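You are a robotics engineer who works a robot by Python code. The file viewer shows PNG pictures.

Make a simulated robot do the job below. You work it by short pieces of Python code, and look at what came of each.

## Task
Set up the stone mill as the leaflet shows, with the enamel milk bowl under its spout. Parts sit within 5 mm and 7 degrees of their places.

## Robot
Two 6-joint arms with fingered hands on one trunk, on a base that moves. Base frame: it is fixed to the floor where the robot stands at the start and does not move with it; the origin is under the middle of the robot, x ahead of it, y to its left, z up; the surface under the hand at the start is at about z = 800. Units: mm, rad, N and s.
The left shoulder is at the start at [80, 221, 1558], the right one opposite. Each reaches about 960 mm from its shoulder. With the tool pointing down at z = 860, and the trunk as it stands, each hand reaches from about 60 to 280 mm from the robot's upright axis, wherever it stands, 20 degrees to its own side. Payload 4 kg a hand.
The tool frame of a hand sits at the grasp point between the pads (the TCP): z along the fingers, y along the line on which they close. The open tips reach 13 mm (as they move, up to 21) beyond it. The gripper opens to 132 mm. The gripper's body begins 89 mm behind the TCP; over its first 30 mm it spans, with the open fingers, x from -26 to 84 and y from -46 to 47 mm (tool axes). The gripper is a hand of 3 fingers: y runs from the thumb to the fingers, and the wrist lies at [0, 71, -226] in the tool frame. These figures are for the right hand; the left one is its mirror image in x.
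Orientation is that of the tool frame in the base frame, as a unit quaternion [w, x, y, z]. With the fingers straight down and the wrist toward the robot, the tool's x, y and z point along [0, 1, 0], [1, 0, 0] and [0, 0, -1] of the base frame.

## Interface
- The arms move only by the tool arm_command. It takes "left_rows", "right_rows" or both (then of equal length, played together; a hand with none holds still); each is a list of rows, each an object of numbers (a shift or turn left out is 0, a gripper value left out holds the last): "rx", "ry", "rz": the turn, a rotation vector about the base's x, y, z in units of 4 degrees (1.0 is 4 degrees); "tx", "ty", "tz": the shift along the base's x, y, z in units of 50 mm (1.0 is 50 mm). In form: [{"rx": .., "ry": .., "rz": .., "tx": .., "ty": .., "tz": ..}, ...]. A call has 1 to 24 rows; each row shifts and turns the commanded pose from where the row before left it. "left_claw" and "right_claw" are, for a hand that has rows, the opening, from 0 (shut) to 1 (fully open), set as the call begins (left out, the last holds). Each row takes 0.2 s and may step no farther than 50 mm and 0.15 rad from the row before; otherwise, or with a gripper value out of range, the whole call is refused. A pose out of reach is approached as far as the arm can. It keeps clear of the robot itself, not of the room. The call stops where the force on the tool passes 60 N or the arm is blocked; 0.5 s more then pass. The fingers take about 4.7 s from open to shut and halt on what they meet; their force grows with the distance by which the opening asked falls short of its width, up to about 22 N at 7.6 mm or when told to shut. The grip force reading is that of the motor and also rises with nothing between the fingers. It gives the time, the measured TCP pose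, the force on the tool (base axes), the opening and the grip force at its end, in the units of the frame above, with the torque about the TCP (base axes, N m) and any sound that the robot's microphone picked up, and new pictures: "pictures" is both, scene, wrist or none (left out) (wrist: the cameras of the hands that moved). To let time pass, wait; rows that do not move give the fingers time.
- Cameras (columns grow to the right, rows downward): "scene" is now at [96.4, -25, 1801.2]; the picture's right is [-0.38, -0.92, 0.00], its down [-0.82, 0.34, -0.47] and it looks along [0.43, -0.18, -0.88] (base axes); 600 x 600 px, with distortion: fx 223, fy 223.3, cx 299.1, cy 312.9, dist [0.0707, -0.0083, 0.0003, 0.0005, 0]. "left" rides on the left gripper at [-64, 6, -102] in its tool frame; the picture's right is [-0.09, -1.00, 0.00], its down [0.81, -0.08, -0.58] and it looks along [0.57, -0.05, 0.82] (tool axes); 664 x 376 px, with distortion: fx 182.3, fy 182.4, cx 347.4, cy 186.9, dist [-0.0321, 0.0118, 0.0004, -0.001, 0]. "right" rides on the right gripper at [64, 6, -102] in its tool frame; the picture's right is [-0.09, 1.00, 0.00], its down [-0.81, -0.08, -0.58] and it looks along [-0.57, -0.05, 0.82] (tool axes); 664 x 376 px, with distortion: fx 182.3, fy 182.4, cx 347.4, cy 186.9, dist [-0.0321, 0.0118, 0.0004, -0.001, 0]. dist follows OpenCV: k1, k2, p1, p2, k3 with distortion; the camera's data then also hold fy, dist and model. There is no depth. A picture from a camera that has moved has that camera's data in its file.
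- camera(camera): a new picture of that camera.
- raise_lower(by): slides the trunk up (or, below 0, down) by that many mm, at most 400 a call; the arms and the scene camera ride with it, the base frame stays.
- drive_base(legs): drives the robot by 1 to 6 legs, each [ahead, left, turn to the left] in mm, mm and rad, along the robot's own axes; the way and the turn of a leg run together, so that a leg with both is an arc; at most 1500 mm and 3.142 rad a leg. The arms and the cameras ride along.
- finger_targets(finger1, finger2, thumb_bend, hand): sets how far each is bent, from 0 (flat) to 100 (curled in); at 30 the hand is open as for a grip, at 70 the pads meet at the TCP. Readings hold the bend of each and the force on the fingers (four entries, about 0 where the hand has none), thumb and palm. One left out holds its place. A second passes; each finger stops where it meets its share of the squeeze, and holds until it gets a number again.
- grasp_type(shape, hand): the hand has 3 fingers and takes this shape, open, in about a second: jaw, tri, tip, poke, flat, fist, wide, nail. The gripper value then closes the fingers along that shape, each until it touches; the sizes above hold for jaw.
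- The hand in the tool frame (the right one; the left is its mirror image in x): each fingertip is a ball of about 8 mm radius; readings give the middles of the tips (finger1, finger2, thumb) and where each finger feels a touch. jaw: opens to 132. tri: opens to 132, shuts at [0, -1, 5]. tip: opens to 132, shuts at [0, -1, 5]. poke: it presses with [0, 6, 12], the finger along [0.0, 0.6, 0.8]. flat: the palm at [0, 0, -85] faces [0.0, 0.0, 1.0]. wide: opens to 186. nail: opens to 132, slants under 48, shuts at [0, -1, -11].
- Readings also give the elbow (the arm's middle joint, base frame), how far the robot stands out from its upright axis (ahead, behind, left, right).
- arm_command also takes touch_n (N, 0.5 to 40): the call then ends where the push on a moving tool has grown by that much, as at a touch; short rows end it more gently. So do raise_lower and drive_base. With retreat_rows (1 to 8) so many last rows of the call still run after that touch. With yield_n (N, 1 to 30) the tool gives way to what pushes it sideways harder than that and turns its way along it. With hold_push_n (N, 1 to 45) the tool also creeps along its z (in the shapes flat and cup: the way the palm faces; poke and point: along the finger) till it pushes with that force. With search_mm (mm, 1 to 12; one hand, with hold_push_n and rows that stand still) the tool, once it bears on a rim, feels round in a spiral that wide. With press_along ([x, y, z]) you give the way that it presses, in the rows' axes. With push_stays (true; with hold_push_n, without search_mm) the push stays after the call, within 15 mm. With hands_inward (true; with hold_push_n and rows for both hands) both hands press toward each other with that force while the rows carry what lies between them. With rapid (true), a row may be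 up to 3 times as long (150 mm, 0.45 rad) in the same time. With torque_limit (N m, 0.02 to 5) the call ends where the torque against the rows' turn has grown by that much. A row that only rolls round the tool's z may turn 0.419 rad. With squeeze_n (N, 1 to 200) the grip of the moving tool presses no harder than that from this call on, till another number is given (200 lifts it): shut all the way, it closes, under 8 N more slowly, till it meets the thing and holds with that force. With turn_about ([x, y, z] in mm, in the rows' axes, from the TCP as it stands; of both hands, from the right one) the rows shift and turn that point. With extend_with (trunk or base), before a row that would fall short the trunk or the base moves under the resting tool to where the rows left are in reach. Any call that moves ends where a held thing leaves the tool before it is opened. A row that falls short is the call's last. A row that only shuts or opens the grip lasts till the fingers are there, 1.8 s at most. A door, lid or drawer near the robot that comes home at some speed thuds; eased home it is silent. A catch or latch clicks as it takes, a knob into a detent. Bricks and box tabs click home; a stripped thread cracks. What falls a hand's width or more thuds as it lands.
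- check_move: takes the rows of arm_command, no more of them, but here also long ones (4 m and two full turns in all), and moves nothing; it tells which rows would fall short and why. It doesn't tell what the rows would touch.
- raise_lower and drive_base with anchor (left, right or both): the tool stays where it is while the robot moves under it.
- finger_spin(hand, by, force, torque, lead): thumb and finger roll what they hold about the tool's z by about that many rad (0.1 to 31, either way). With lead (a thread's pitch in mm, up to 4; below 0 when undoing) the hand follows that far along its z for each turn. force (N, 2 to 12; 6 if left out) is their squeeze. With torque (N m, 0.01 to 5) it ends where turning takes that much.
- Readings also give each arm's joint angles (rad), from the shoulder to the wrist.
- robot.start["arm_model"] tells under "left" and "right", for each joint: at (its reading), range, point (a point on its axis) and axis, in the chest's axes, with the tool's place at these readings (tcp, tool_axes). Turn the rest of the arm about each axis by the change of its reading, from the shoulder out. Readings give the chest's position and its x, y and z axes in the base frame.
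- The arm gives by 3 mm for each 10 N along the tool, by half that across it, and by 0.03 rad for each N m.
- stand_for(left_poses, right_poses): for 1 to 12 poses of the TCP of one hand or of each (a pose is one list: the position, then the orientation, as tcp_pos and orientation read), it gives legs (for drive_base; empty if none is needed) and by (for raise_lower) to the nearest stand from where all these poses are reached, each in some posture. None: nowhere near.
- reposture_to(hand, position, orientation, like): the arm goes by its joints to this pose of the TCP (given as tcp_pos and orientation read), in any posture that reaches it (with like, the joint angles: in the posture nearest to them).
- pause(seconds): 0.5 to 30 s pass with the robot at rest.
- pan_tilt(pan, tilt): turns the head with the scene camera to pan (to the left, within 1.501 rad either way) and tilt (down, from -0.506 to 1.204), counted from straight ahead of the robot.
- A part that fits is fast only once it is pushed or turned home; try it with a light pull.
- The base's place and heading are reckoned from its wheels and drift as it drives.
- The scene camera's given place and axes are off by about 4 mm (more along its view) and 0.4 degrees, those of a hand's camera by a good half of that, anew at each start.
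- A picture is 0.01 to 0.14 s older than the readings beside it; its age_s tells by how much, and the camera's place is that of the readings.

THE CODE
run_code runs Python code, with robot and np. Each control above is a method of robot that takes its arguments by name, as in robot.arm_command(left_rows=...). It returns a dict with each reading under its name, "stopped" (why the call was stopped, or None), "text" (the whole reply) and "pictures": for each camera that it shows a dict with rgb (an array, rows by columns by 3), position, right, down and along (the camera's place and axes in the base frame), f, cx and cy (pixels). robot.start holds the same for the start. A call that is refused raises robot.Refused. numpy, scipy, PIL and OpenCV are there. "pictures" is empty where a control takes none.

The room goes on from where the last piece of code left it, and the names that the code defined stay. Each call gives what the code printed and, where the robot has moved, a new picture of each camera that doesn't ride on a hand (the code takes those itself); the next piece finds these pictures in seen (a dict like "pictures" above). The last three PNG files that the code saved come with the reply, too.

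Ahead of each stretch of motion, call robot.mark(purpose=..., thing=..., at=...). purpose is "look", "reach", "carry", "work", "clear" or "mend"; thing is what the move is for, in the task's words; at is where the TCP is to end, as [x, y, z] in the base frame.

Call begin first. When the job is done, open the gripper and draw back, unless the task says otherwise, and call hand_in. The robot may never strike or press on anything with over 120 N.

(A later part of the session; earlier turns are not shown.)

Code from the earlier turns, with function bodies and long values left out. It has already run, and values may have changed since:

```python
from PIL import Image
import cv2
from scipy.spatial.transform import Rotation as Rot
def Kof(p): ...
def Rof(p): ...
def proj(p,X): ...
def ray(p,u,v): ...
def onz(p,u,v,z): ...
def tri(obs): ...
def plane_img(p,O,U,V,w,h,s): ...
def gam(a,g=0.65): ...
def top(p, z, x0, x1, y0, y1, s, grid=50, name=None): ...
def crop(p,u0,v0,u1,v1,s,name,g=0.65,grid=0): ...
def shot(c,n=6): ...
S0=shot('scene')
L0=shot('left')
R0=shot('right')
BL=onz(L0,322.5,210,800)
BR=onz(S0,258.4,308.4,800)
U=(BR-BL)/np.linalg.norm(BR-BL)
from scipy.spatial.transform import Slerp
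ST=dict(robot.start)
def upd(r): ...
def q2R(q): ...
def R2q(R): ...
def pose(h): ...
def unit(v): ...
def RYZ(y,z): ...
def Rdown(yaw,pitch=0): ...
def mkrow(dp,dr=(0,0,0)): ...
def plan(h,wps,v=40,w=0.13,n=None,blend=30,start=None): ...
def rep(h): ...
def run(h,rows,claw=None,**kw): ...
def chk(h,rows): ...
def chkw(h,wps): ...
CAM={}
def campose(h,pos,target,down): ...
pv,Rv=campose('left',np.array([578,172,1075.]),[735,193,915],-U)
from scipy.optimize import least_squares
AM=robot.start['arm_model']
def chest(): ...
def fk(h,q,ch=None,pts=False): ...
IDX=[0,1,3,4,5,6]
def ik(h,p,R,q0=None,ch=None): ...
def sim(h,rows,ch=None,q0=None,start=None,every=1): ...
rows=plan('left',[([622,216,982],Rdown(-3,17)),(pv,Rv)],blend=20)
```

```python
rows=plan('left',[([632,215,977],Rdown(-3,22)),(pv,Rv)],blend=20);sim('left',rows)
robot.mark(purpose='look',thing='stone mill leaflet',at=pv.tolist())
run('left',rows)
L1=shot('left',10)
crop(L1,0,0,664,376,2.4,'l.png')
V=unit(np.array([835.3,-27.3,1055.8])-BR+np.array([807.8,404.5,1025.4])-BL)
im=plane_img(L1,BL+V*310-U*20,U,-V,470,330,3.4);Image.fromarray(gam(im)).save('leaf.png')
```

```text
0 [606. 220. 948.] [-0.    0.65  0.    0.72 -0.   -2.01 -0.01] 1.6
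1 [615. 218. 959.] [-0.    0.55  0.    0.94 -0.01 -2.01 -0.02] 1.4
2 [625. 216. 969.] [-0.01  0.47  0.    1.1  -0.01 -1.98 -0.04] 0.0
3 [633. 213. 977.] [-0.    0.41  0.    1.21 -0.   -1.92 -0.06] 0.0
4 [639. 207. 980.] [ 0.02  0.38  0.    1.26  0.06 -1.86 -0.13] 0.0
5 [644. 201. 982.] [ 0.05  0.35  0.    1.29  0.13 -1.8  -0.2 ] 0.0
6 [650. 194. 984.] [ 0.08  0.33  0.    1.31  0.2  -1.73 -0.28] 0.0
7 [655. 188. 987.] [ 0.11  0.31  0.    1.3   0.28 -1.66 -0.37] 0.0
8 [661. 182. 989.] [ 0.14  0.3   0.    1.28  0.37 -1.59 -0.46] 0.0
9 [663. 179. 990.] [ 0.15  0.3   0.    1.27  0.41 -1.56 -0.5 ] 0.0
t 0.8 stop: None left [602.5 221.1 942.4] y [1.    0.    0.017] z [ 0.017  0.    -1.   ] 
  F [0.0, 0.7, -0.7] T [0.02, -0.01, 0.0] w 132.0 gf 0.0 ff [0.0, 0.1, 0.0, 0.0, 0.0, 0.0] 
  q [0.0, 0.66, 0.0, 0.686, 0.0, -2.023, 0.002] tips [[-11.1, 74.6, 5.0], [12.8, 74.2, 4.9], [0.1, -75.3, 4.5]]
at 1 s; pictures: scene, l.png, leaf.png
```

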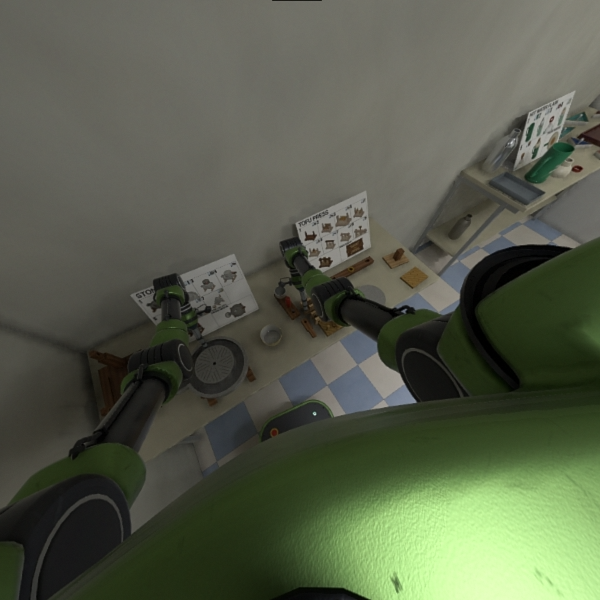

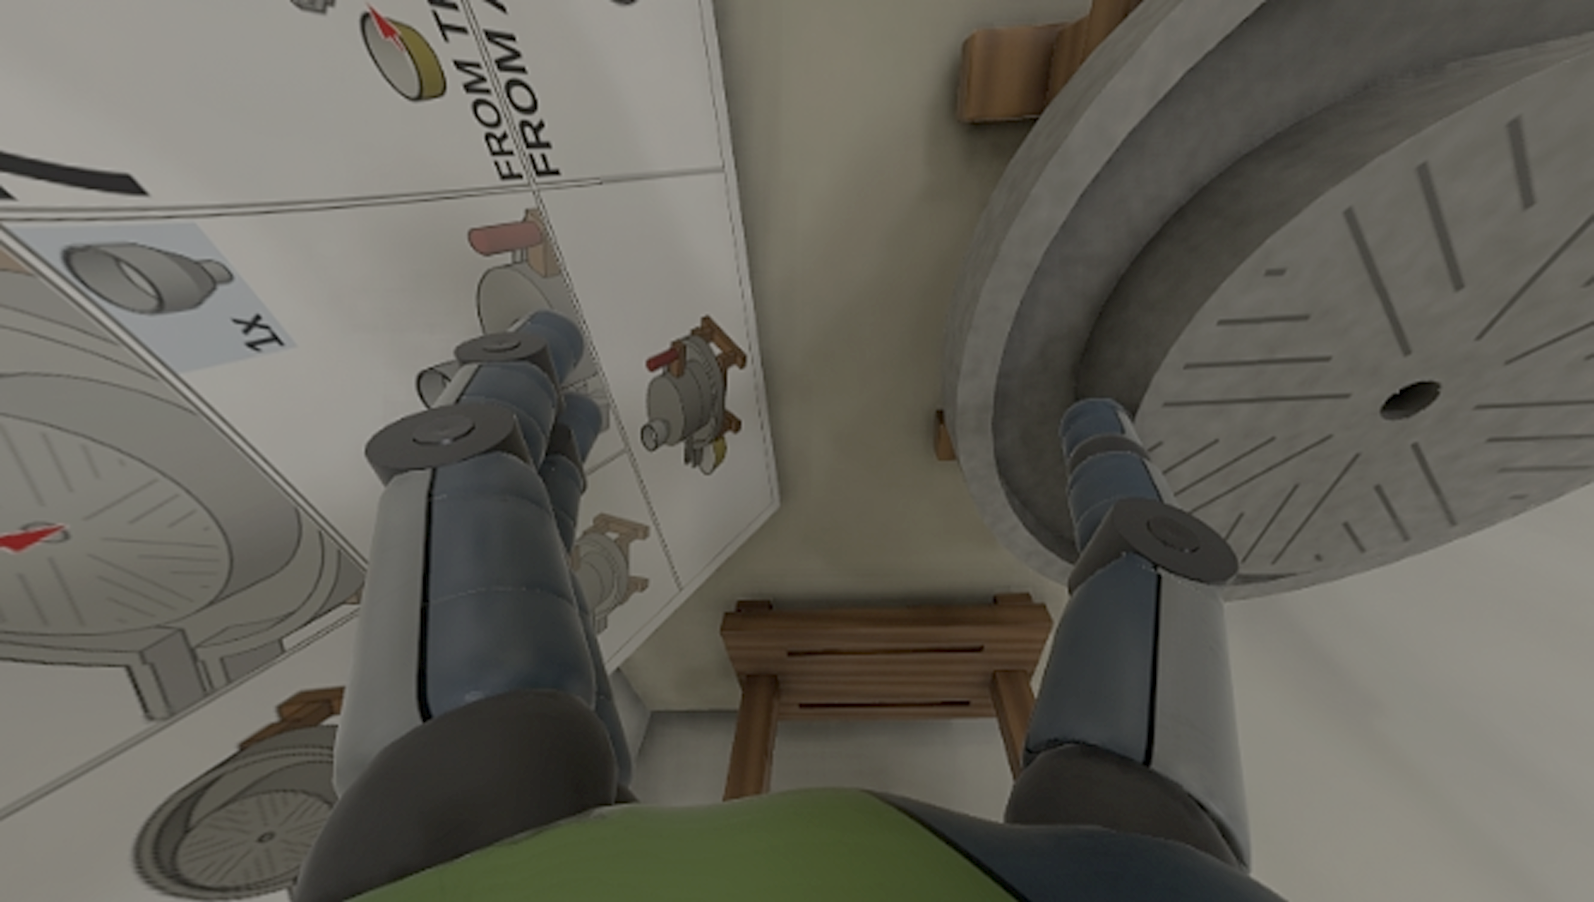

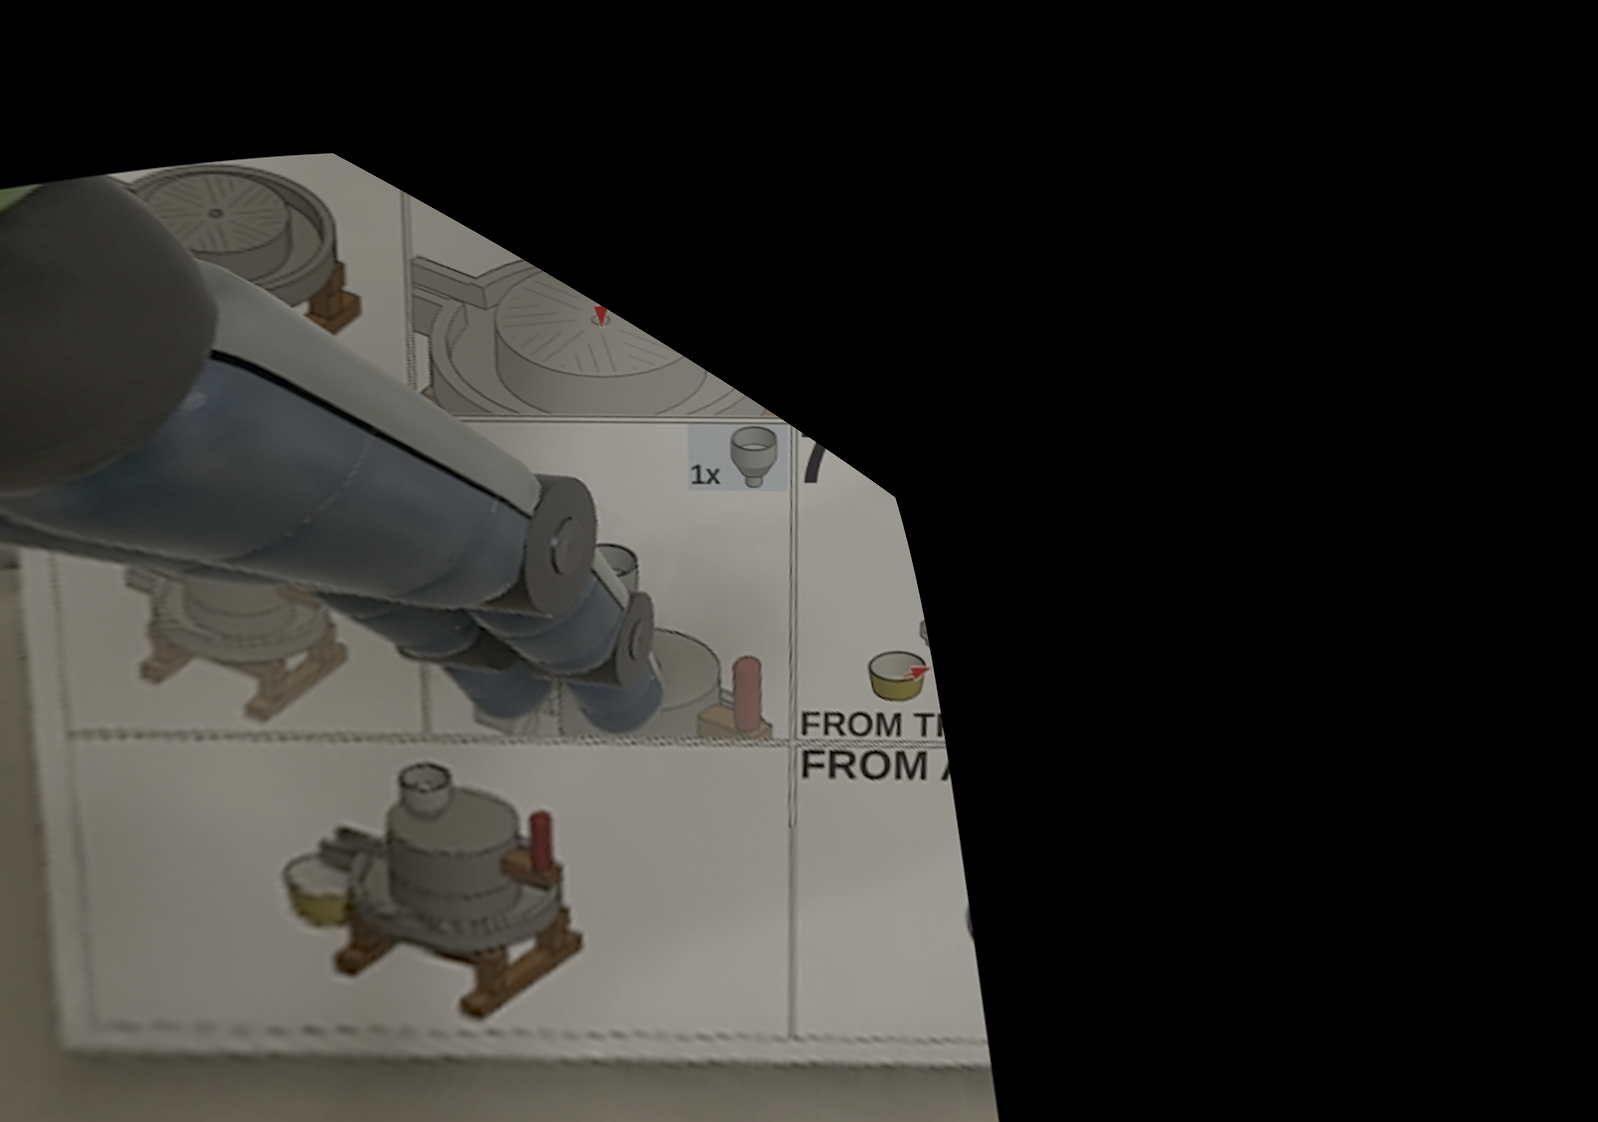

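```python
print(ST['text'])
rows=plan('left',[([620,220,954],Rdown(0,12)),([638,212,977],Rdown(-3,25)),(pv,Rv)],blend=20);sim('left',rows);chk('left',rows)
r=robot.check_move(left_rows=rows);print({k:v for k,v in r.items() if k!='pictures'})
```

```text
time: 0.8
left_tcp_pos: [602.5, 221.1, 942.4]
left_orientation: [0.006, 0.707, 0.707, 0.006]
left_contact_force: [0.0, 0.7, -0.7]
left_torque: [0.02, -0.01, 0.0]
left_grip_width: 132.0
left_gripper_force: 0.0
left_shape: jaw
left_bend: [30.0, 30.0, 30.0]
left_finger forces: [0.0, 0.1, 0.0, 0.0, 0.0, 0.0]
left_fingertips: [[-11.1, 74.6, 5.0], [12.8, 74.2, 4.9], [0.1, -75.3, 4.5]]
left_joint angles: [0.0, 0.66, 0.0, 0.686, 0.0, -2.023, 0.002]
left_elbow: [340.8, 220.7, 1288.5]
left hand out of reach, approached as far as the arm can: row 1 (row 1: joint 5 at its end (1 is at the shoulder); short by 5.0 mm and 0.052 rad)
right_tcp_pos: [600.6, -221.0, 941.7]
right_orientation: [0.0, 0.707, 0.707, -0.001]
right_contact_force: [-0.6, -0.2, -0.4]
right_torque: [-0.02, 0.02, -0.01]
right_grip_width: 132.1
right_gripper_force: 0.1
right_shape: jaw
right_bend: [30.0, 30.0, 30.0]
right_finger forces: [0.0, 0.0, 0.0, 0.0, 0.1, 0.0]
right_fingertips: [[11.7, 73.7, 4.5], [-12.4, 73.4, 5.4], [-0.1, -75.0, 4.1]]
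right_joint angles: [0.0, 0.677, 0.0, 0.649, 0.0, -2.023, 0.0]
right_elbow: [345.2, -218.7, 1290.6]
left joints allow a turn about the tool's z of: [2.967, -2.967]
trunk travel left (down, up): [-811.0, 29.0]
robot x, y, heading: [1.0, -5.9, -0.005]
stands out: [726.0, 290.0, 293.0, 293.0]
chest position: [5.8, -0.7, 1558.9]
chest axes: [[1.0, 0.0, -0.0034], [0.0, 1.0, 0.0], [0.0034, 0.0, 1.0]]
head pan, tilt: [-0.394, 1.082]
0 [608. 221. 946.] [ 0.    0.63  0.    0.74 -0.   -2.   -0.  ] 0.0
1 [619. 220. 954.] [-0.    0.55  0.    0.93  0.   -1.98  0.  ] 0.0
2 [628. 216. 964.] [-0.01  0.47  0.    1.09 -0.01 -1.95 -0.02] 0.0
3 [637. 212. 975.] [-0.01  0.41  0.    1.21 -0.01 -1.89 -0.04] 0.0
4 [642. 206. 979.] [ 0.01  0.37  0.    1.27  0.05 -1.84 -0.11] 0.0
5 [647. 200. 982.] [ 0.04  0.34  0.    1.3   0.12 -1.78 -0.19] 0.0
6 [652. 194. 984.] [ 0.07  0.32  0.    1.31  0.2  -1.72 -0.27] 0.0
7 [656. 188. 987.] [ 0.11  0.31  0.    1.31  0.28 -1.65 -0.36] 0.0
8 [661. 182. 989.] [ 0.14  0.3   0.    1.28  0.37 -1.59 -0.46] 0.0
9 [663. 179. 990.] [ 0.15  0.3   0.    1.27  0.41 -1.56 -0.5 ] 0.0
every row is in reach
left fingertips at the last pose, as now bent (base frame): [[710.0, 167.0, 1048.0], [719.0, 187.0, 1040.0], [613.0, 175.0, 934.0]]
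{'stopped': None, 'text': 'every row is in reach\nleft fingertips at the last pose, as now bent (base frame): [[710.0, 167.0, 1048.0], [719.0, 187.0, 1040.0], [613.0, 175.0, 934.0]]', 'every row is in reach': '', 'left fingertips at the last pose, as now bent (base frame)': [[710.0, 167.0, 1048.0], [719.0, 187.0, 1040.0], [613.0, 175.0, 934.0]]}
at 1 s; pictures: scene
```

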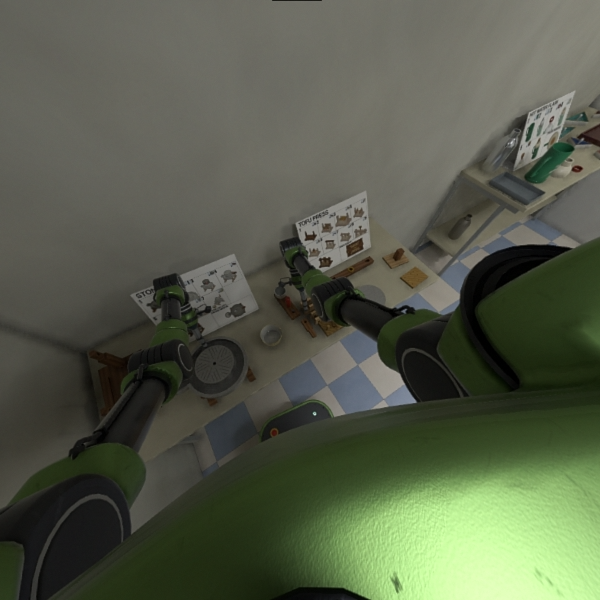

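```python
def run(h,rows,claw=None,check=True,**kw):
    k=int(np.ceil(len(rows)/24)); m=int(np.ceil(len(rows)/k))
    for i in range(0,len(rows),m):
        a={h+'_rows':rows[i:i+m]}
        if check and 'extend_with' not in kw:
            t=robot.check_move(**a)['text']
            if not t.startswith('every row'): raise RuntimeError(t)
        if claw is not None and i==0: a[h+'_claw']=claw
        r=upd(robot.arm_command(**a,**kw))
        extra(r)
        if r['stopped'] or 'out of reach' in r['text']: break
    rep(h); return r
STD=set(robot.start.keys())
def extra(r):
    for l in r['text'].split('\n'):
        if l.split(':')[0] not in STD and 'joints allow' not in l: print('  >>',l)
def rep(h):
    p,R=pose(h); M=R.as_matrix()
    print('t',ST['time'],'stop:',ST['stopped'],h,p,'y',M[:,1],'z',M[:,2],'\n  F',ST[h+'_contact_force'],'T',ST[h+'_torque'],'w',ST[h+'_grip_width'],'gf',ST[h+'_gripper_force'],'ff',ST[h+'_finger forces'],'\n  q',ST[h+'_joint angles'],'tips',ST[h+'_fingertips'],'chest',ST['chest position'])
run('left',rows)
L1=shot('left',10); S1=shot('scene')
crop(L1,0,0,664,376,2.4,'l.png')
im=plane_img(L1,BL+V*310-U*20,U,-V,470,330,3.4);Image.fromarray(gam(im)).save('leaf.png')
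```

```text
t 4.0 stop: None left [660.2 178.1 991.9] y [0.673 0.01  0.74 ] z [ 0.647 -0.494 -0.581] 
  F [0.4, -1.2, 0.1] T [0.0, 0.03, 0.05] w 132.0 gf 0.1 ff [0.1, 0.0, 0.0, 0.0, 0.1, 0.0] 
  q [0.145, 0.284, 0.0, 1.304, 0.401, -1.58, -0.494] tips [[-11.1, 74.6, 5.0], [12.8, 74.2, 4.9], [0.1, -75.3, 4.5]] chest [5.5, -0.4, 1557.7]
at 4 s; pictures: scene, l.png, leaf.png
```

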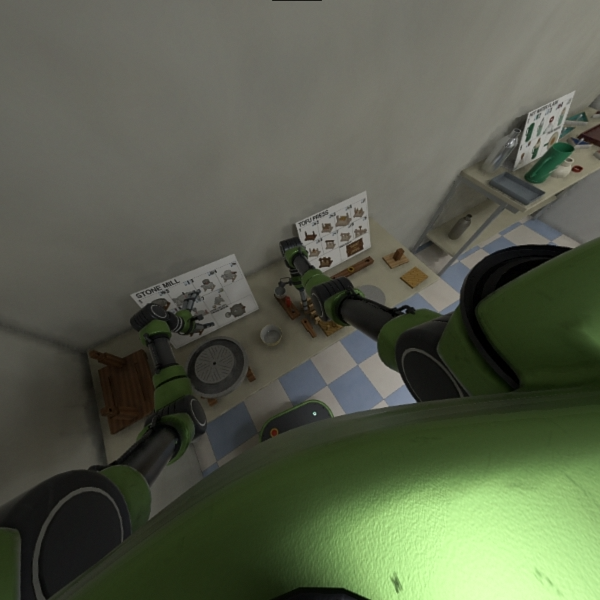

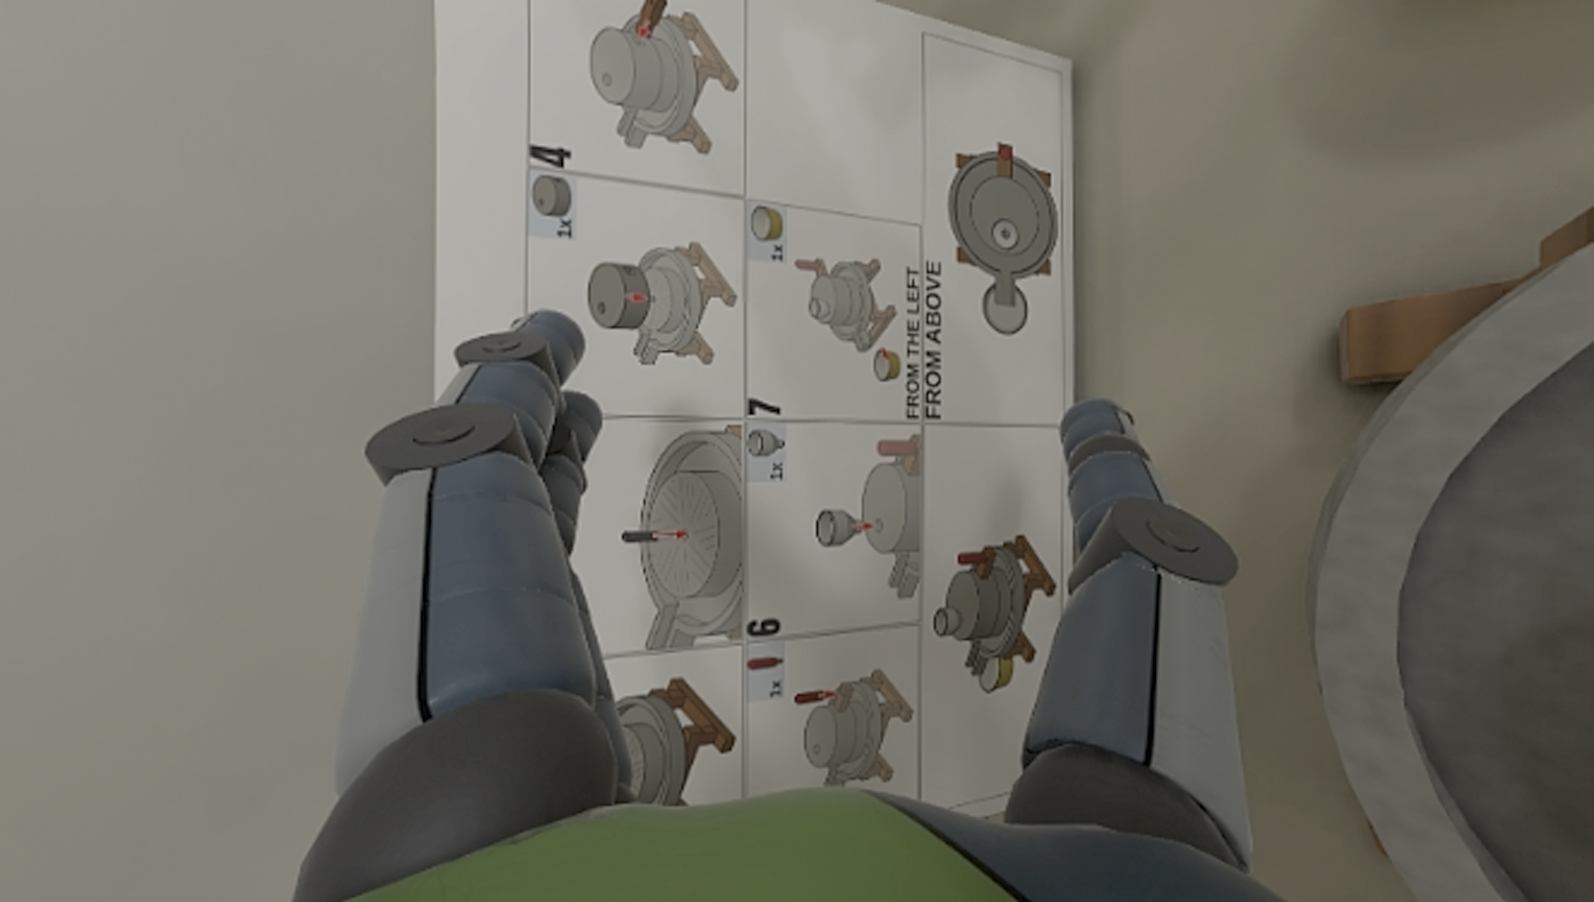

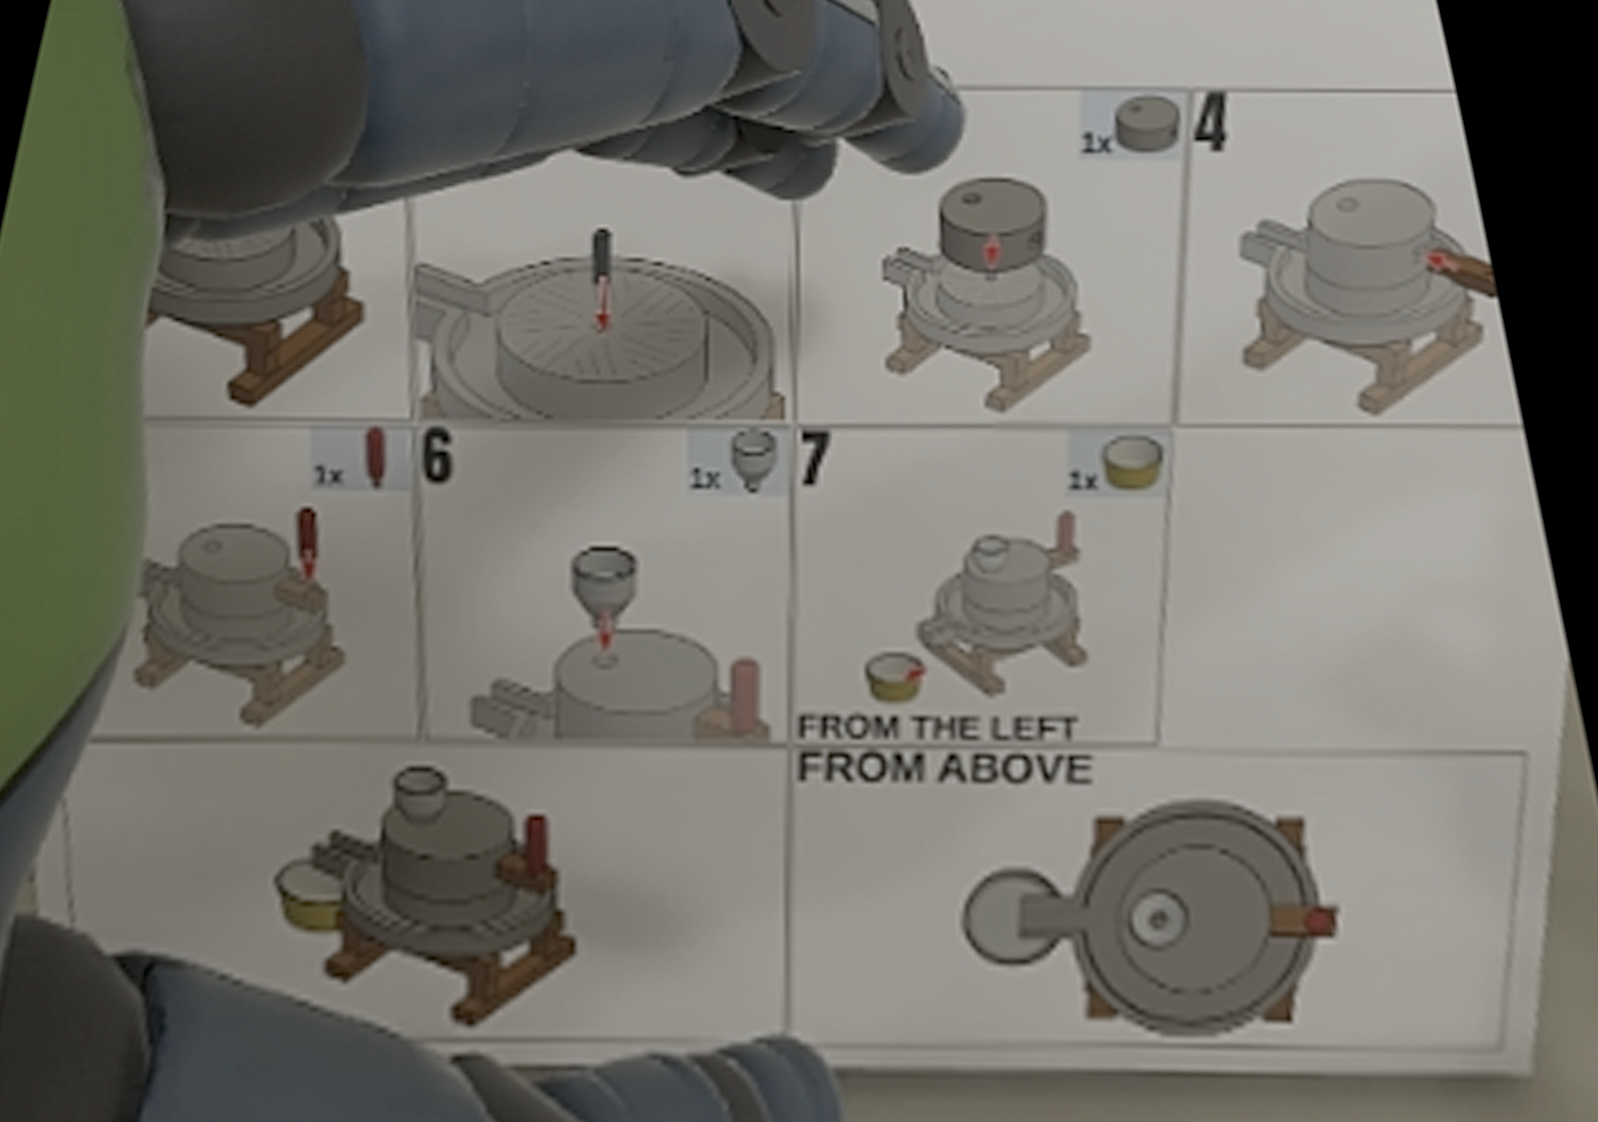

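```python
def lf(p,c0,r0,c1,r1,s):
    return gam(plane_img(p,BL+V*(310-r0/3.4)+U*(c0/3.4-20),U,-V,(c1-c0)/3.4,(r1-r0)/3.4,s),0.6)
Image.fromarray(lf(L1,930,770,1380,1060,11)).save('a.png')
Image.fromarray(lf(L1,850,80,1550,420,7.5)).save('b.png')
top(R0,825,400,780,-420,-100,3.5,50,'c.png')
print('bed hole',tri([(L0,1395/2.4-.3,395/2.4-.3),(S0,213.5,362.5)]))
```

```text
bed hole (array([445.318, 192.538, 936.795]), [array([ 3.9, -6.2]), array([-1.2,  0.3])])
at 4 s; pictures: a.png, b.png, c.png
```

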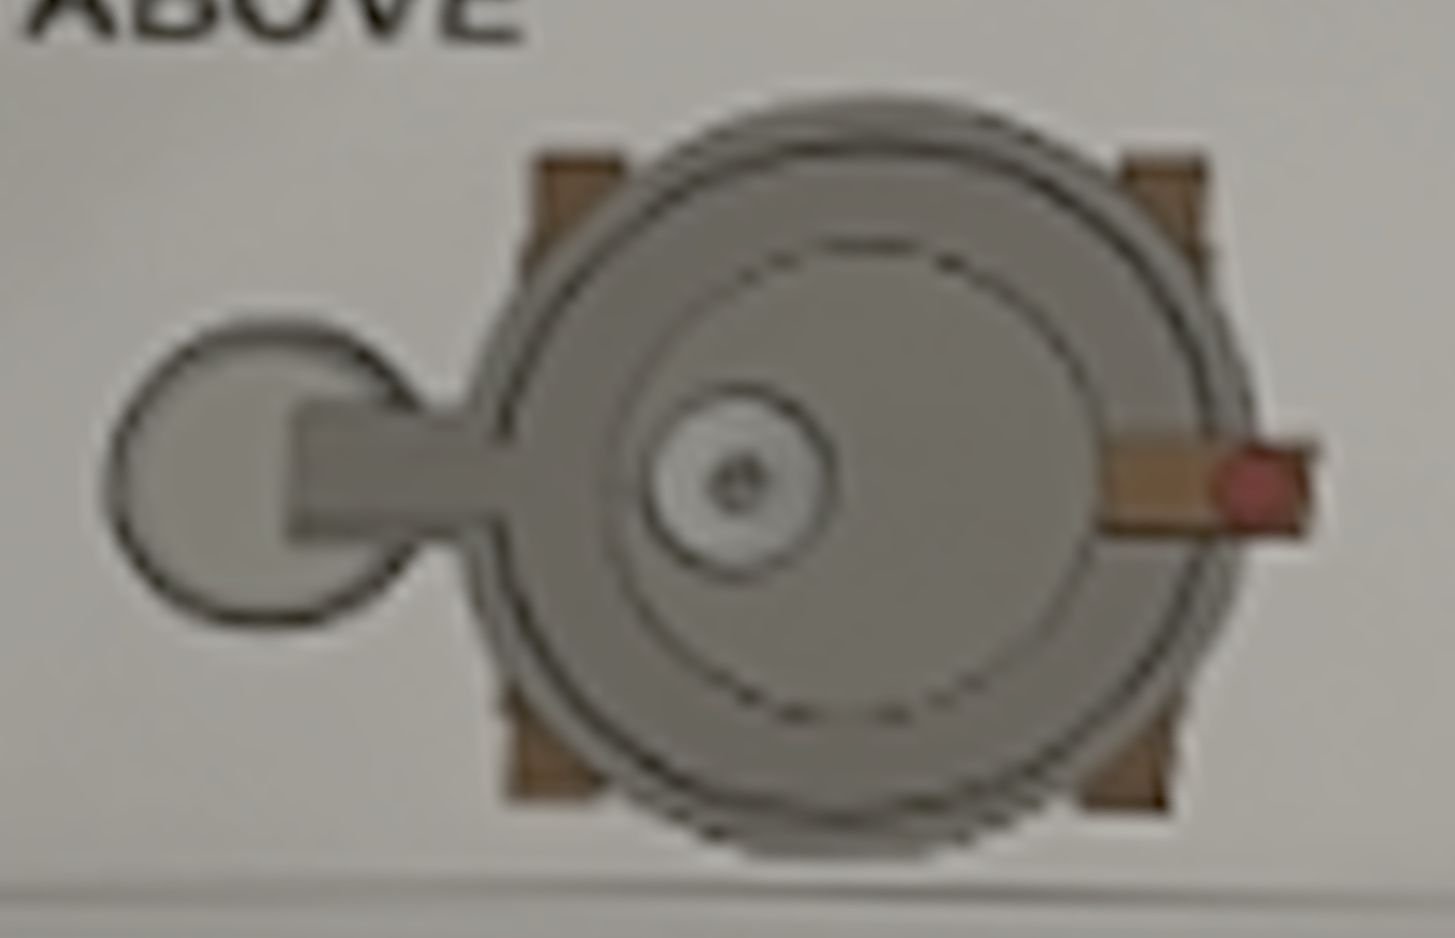

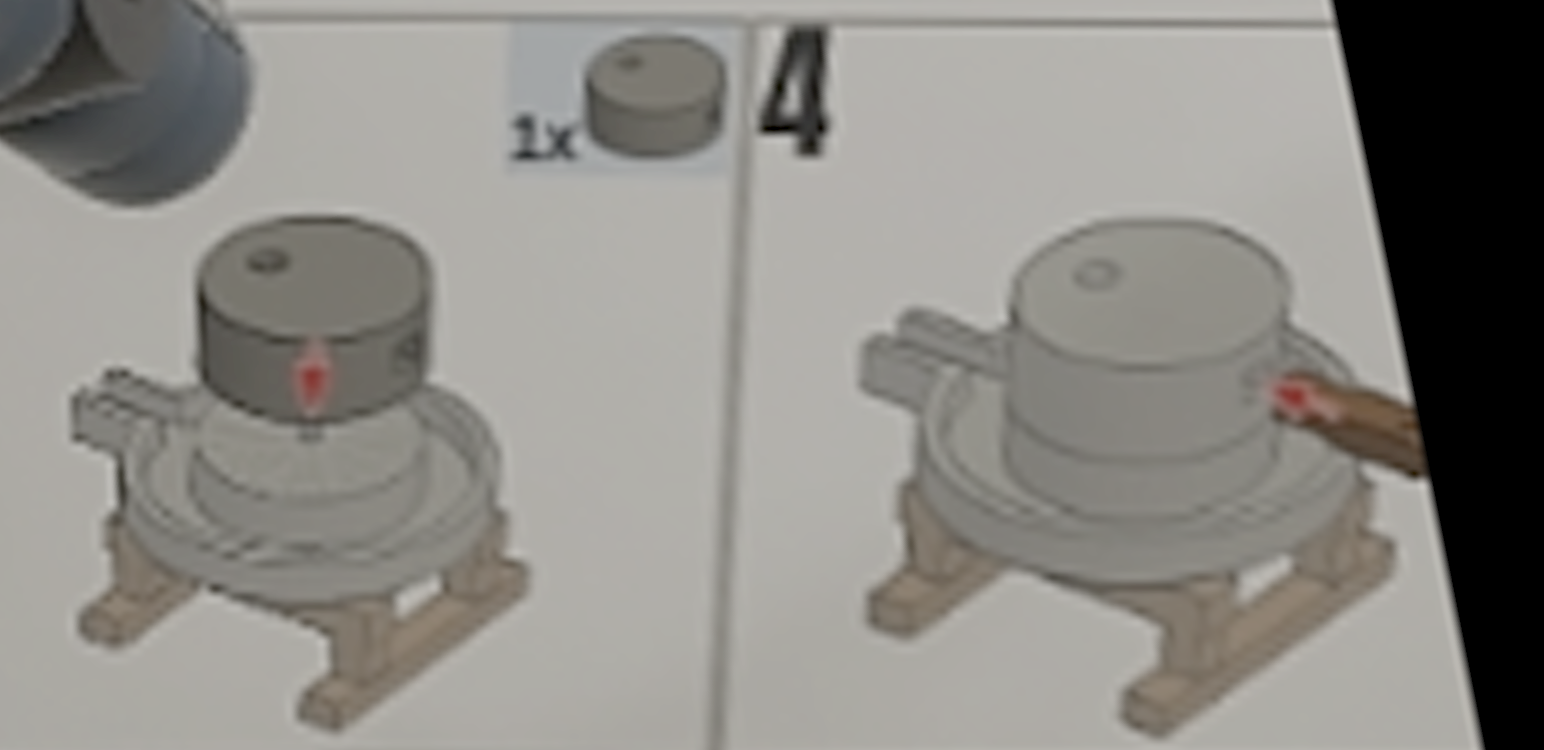

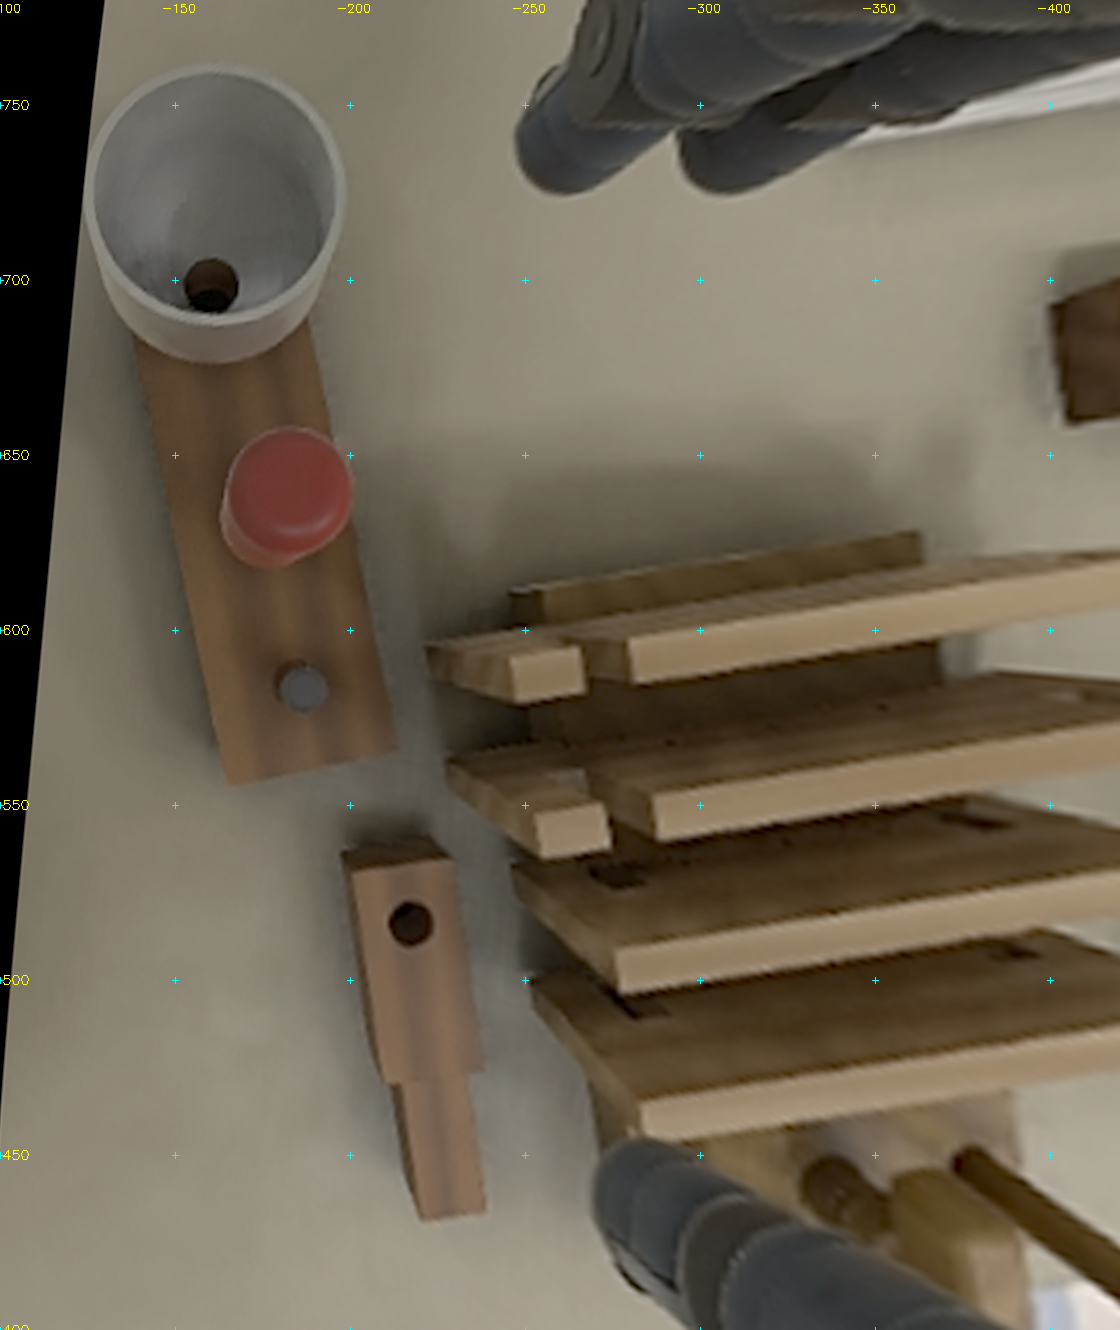

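```python
c0,C0=chest()
def scan(h,p,dz=0,pitch=0,yaws=range(-180,181,30)):
    out=[]
    sy=-221 if h=='right' else 221
    az=np.arctan2(p[1]-sy,p[0]-80); sg=-1 if h=='right' else 1
    for yaw in yaws:
        q0=[sg*az,0.6,0,0.7,0,-1.3,np.clip(sg*(np.radians(yaw)-az),-2.9,2.9)]
        q,e=ik(h,np.array(p,float),Rdown(yaw,pitch),q0,(c0+[0,0,dz],C0))
        out.append(f'{yaw}:'+(f'({q[3]:.1f},{q[5]:.1f},{q[6]:.1f})' if e<1 else 'X'))
    print(h,p,dz,' '.join(out))
for dz in (0,-80):
    for p in [(585,-183,845),(585,-183,930),(444,195,950),(444,195,1080),(520,-570,830),(520,-570,1000),(490,-220,812),(470,80,970),(685,-160,870)]:
        scan('right',p,dz)
    for p in [(500,-50,830),(405,375,830),(390,450,830)]: scan('left',p,dz)
t,R=q2R(robot.start['left_orientation']),None
tp=np.array(robot.start['left_tcp_pos'])
for nm,(u,v),xx in [('j1',(445,430),-24),('j2',(500,345),-22),('tip',(548,345),-12),('tj1',(1172,533),-12),('tj2',(1107,448),-10),('ttip',(1097,432),0),('base',(440,800),-26)]:
    d=t.inv().apply(ray(L0,u/2.4-.3,v/2.4-.3)); o=CAM['left'][0]; print(nm,o+d*(xx-o[0])/d[0])
print('foot',tri([(L0,952/2.4-.3,122/2.4-.3),(L1,1343/2.4-.3,383/2.4-.3)]))
print('leaf',tri([(L0,714/2.4-.3,167/2.4-.3),(L1,1061/2.4-.3,425/2.4-.3)]))
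crop(R0,260,235,370,325,12,'a.png',grid=10)
crop(L0,380,0,480,70,10,'b.png',grid=10)
crop(L1,545,100,645,180,10,'c.png',grid=10)
```

```text
right (585, -183, 845) 0 -180:X -150:(1.0,-0.7,2.3) -120:(0.9,-1.0,1.7) -90:(0.7,-1.3,1.2) -60:X -30:X 0:X 30:X 60:X 90:(0.6,-1.3,-1.1) 120:(0.9,-1.1,-1.6) 150:(1.0,-0.8,-2.1) 180:(1.1,-0.6,-3.0)
right (585, -183, 930) 0 -180:X -150:(1.4,-1.0,2.5) -120:(1.3,-1.2,1.9) -90:(1.1,-1.6,1.5) -60:(0.9,-1.8,1.0) -30:(0.8,-2.0,0.6) 0:(0.7,-2.0,0.1) 30:(0.7,-2.0,-0.4) 60:(0.9,-1.9,-0.9) 90:(1.1,-1.6,-1.3) 120:(1.2,-1.3,-1.8) 150:(1.4,-1.0,-2.3) 180:X
right (444, 195, 950) 0 -180:X -150:X -120:(1.3,-0.9,2.9) -90:(1.2,-1.1,2.2) -60:(1.1,-1.4,1.7) -30:(0.8,-1.6,1.2) 0:(0.5,-1.8,0.7) 30:X 60:X 90:(0.4,-1.8,-0.6) 120:(0.8,-1.7,-1.1) 150:(1.0,-1.5,-1.6) 180:(1.2,-1.2,-2.1)
right (444, 195, 1080) 0 -180:X -150:X -120:(1.6,-1.3,2.9) -90:(1.6,-1.4,2.4) -60:(1.4,-1.7,1.9) -30:(1.3,-2.0,1.5) 0:X 30:X 60:X 90:X 120:X 150:(1.4,-1.8,-1.8) 180:(1.5,-1.5,-2.3)
right (520, -570, 830) 0 -180:(0.5,-0.7,1.8) -150:X -120:X -90:X -60:X -30:X 0:X 30:X 60:X 90:X 120:(0.6,-0.5,-2.3) 150:X 180:X
right (520, -570, 1000) 0 -180:(1.4,-1.2,2.3) -150:(1.2,-1.5,1.8) -120:(1.0,-1.7,1.4) -90:(0.8,-1.9,0.9) -60:X -30:X 0:(0.7,-2.0,-0.7) 30:(0.9,-1.8,-1.2) 60:(1.1,-1.6,-1.6) 90:(1.3,-1.3,-2.1) 120:(1.4,-1.1,-2.7) 150:X 180:X
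right (490, -220, 812) 0 -180:X -150:(1.2,-0.7,2.2) -120:(1.1,-1.1,1.6) -90:(1.0,-1.4,1.2) -60:(0.8,-1.6,0.8) -30:(0.7,-1.7,0.4) 0:(0.6,-1.8,0.0) 30:(0.7,-1.7,-0.4) 60:(0.8,-1.6,-0.8) 90:(1.0,-1.4,-1.2) 120:(1.1,-1.1,-1.6) 150:(1.2,-0.7,-2.2) 180:X
right (470, 80, 970) 0 -180:X -150:X -120:(1.6,-1.1,2.6) -90:(1.5,-1.3,2.1) -60:(1.3,-1.6,1.6) -30:(1.2,-1.9,1.2) 0:X 30:X 60:X 90:X 120:(1.3,-1.8,-1.4) 150:(1.4,-1.5,-1.8) 180:(1.5,-1.2,-2.3)
right (685, -160, 870) 0 -180:X -150:(0.5,-0.6,2.3) -120:X -90:X -60:X -30:X 0:X 30:X 60:X 90:X 120:X 150:(0.3,-0.6,-1.9) 180:(0.6,-0.5,-2.9)
left (500, -50, 830) 0 -180:(1.0,-0.7,-2.1) -150:(0.8,-1.1,-1.6) -120:(0.5,-1.3,-1.1) -90:X -60:X -30:X 0:X 30:X 60:(0.6,-1.3,1.2) 90:(0.9,-1.0,1.7) 120:(1.0,-0.7,2.3) 150:X 180:X
left (405, 375, 830) 0 -180:X -150:(1.5,-0.6,-3.0) -120:(1.5,-0.9,-2.1) -90:(1.4,-1.2,-1.6) -60:(1.3,-1.5,-1.2) -30:(1.1,-1.8,-0.8) 0:(1.1,-1.9,-0.4) 30:(1.0,-1.9,0.1) 60:(1.1,-1.9,0.5) 90:(1.2,-1.7,0.9) 120:(1.3,-1.4,1.3) 150:(1.4,-1.1,1.7) 180:(1.5,-0.8,2.3)
left (390, 450, 830) 0 -180:X -150:X -120:(1.4,-0.7,-2.4) -90:(1.3,-1.1,-1.8) -60:(1.2,-1.4,-1.3) -30:(1.1,-1.7,-0.9) 0:(1.0,-1.8,-0.5) 30:(0.9,-1.9,-0.1) 60:(0.9,-1.9,0.3) 90:(1.0,-1.8,0.8) 120:(1.2,-1.5,1.2) 150:(1.3,-1.2,1.6) 180:(1.4,-0.9,2.1)
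right (585, -183, 845) -80 -180:X -150:(1.4,-1.0,2.5) -120:(1.3,-1.2,1.9) -90:(1.1,-1.5,1.5) -60:(0.9,-1.8,1.0) -30:(0.7,-1.9,0.6) 0:(0.6,-2.0,0.1) 30:(0.7,-2.0,-0.4) 60:(0.9,-1.8,-0.9) 90:(1.1,-1.6,-1.3) 120:(1.2,-1.3,-1.8) 150:(1.4,-1.0,-2.3) 180:X
right (585, -183, 930) -80 -180:X -150:(1.6,-1.2,2.6) -120:(1.5,-1.4,2.1) -90:(1.4,-1.7,1.6) -60:(1.2,-2.0,1.2) -30:X 0:X 30:X 60:X 90:(1.3,-1.8,-1.5) 120:(1.5,-1.5,-1.9) 150:(1.6,-1.3,-2.4) 180:X
right (444, 195, 950) -80 -180:X -150:X -120:(1.5,-1.1,2.9) -90:(1.5,-1.3,2.3) -60:(1.3,-1.6,1.8) -30:(1.1,-1.9,1.4) 0:X 30:X 60:X 90:X 120:(1.1,-1.9,-1.3) 150:(1.3,-1.7,-1.7) 180:(1.4,-1.4,-2.2)
right (444, 195, 1080) -80 -180:X -150:X -120:(1.8,-1.5,3.0) -90:(1.7,-1.6,2.5) -60:(1.6,-1.8,2.1) -30:X 0:X 30:X 60:X 90:X 120:X 150:(1.5,-1.9,-2.0) 180:(1.7,-1.7,-2.4)
right (520, -570, 830) -80 -180:(1.0,-1.0,2.2) -150:(0.8,-1.2,1.6) -120:(0.5,-1.4,1.1) -90:X -60:X -30:X 0:X 30:X 60:(0.7,-1.3,-1.4) 90:(1.0,-1.1,-1.9) 120:(1.1,-0.8,-2.5) 150:X 180:X
right (520, -570, 1000) -80 -180:(1.5,-1.4,2.4) -150:(1.4,-1.6,2.0) -120:(1.2,-1.9,1.5) -90:X -60:X -30:X 0:X 30:X 60:(1.3,-1.8,-1.8) 90:(1.5,-1.5,-2.2) 120:(1.6,-1.3,-2.7) 150:X 180:X
right (490, -220, 812) -80 -180:X -150:(1.6,-1.0,2.3) -120:(1.5,-1.3,1.8) -90:(1.4,-1.6,1.4) -60:(1.2,-1.9,1.0) -30:X 0:X 30:X 60:(1.2,-1.9,-1.0) 90:(1.4,-1.6,-1.4) 120:(1.5,-1.3,-1.8) 150:(1.6,-1.0,-2.3) 180:X
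right (470, 80, 970) -80 -180:X -150:X -120:(1.8,-1.3,2.7) -90:(1.7,-1.5,2.2) -60:(1.6,-1.8,1.8) -30:X 0:X 30:X 60:X 90:X 120:(1.5,-2.0,-1.5) 150:(1.6,-1.7,-2.0) 180:(1.7,-1.4,-2.4)
right (685, -160, 870) -80 -180:X -150:(1.0,-0.9,2.5) -120:(0.8,-1.1,1.9) -90:(0.5,-1.3,1.3) -60:X -30:X 0:X 30:X 60:X 90:X 120:(0.7,-1.2,-1.7) 150:(1.0,-1.0,-2.2) 180:(1.0,-0.8,-3.0)
left (500, -50, 830) -80 -180:(1.3,-1.0,-2.3) -150:(1.2,-1.3,-1.8) -120:(1.0,-1.6,-1.3) -90:(0.8,-1.8,-0.9) -60:(0.6,-1.9,-0.4) -30:(0.6,-1.9,0.0) 0:(0.7,-1.9,0.5) 30:(0.9,-1.8,1.0) 60:(1.1,-1.5,1.4) 90:(1.2,-1.2,1.9) 120:(1.3,-0.9,2.4) 150:X 180:X
left (405, 375, 830) -80 -180:X -150:(1.8,-0.8,-3.0) -120:(1.7,-1.1,-2.3) -90:(1.7,-1.4,-1.8) -60:(1.6,-1.7,-1.3) -30:(1.5,-2.0,-0.9) 0:X 30:X 60:X 90:(1.5,-1.9,1.1) 120:(1.6,-1.6,1.5) 150:(1.7,-1.3,1.9) 180:(1.8,-1.0,2.5)
left (390, 450, 830) -80 -180:X -150:X -120:(1.7,-0.9,-2.5) -90:(1.6,-1.3,-1.9) -60:(1.5,-1.6,-1.5) -30:(1.4,-1.9,-1.1) 0:X 30:X 60:X 90:(1.4,-2.0,0.9) 120:(1.5,-1.7,1.3) 150:(1.6,-1.4,1.7) 180:(1.7,-1.1,2.2)
j1 [-24.     62.647 -43.913]
j2 [-22.     77.263  -7.264]
tip [-12.     81.861  16.648]
tj1 [-12.    -63.751 -43.356]
tj2 [-10.    -68.578 -11.813]
ttip [  0.    -83.41   13.099]
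base [-26.     29.558 -90.219]
foot (array([553.729, 141.66 , 797.437]), [array([-0.4,  0.7]), array([ 0.6, -0.7])])
leaf (array([664.6  , 169.833, 790.81 ]), [array([-0.4,  0.6]), array([ 0.5, -0.4])])
at 4 s; pictures: a.png, b.png, c.png
```

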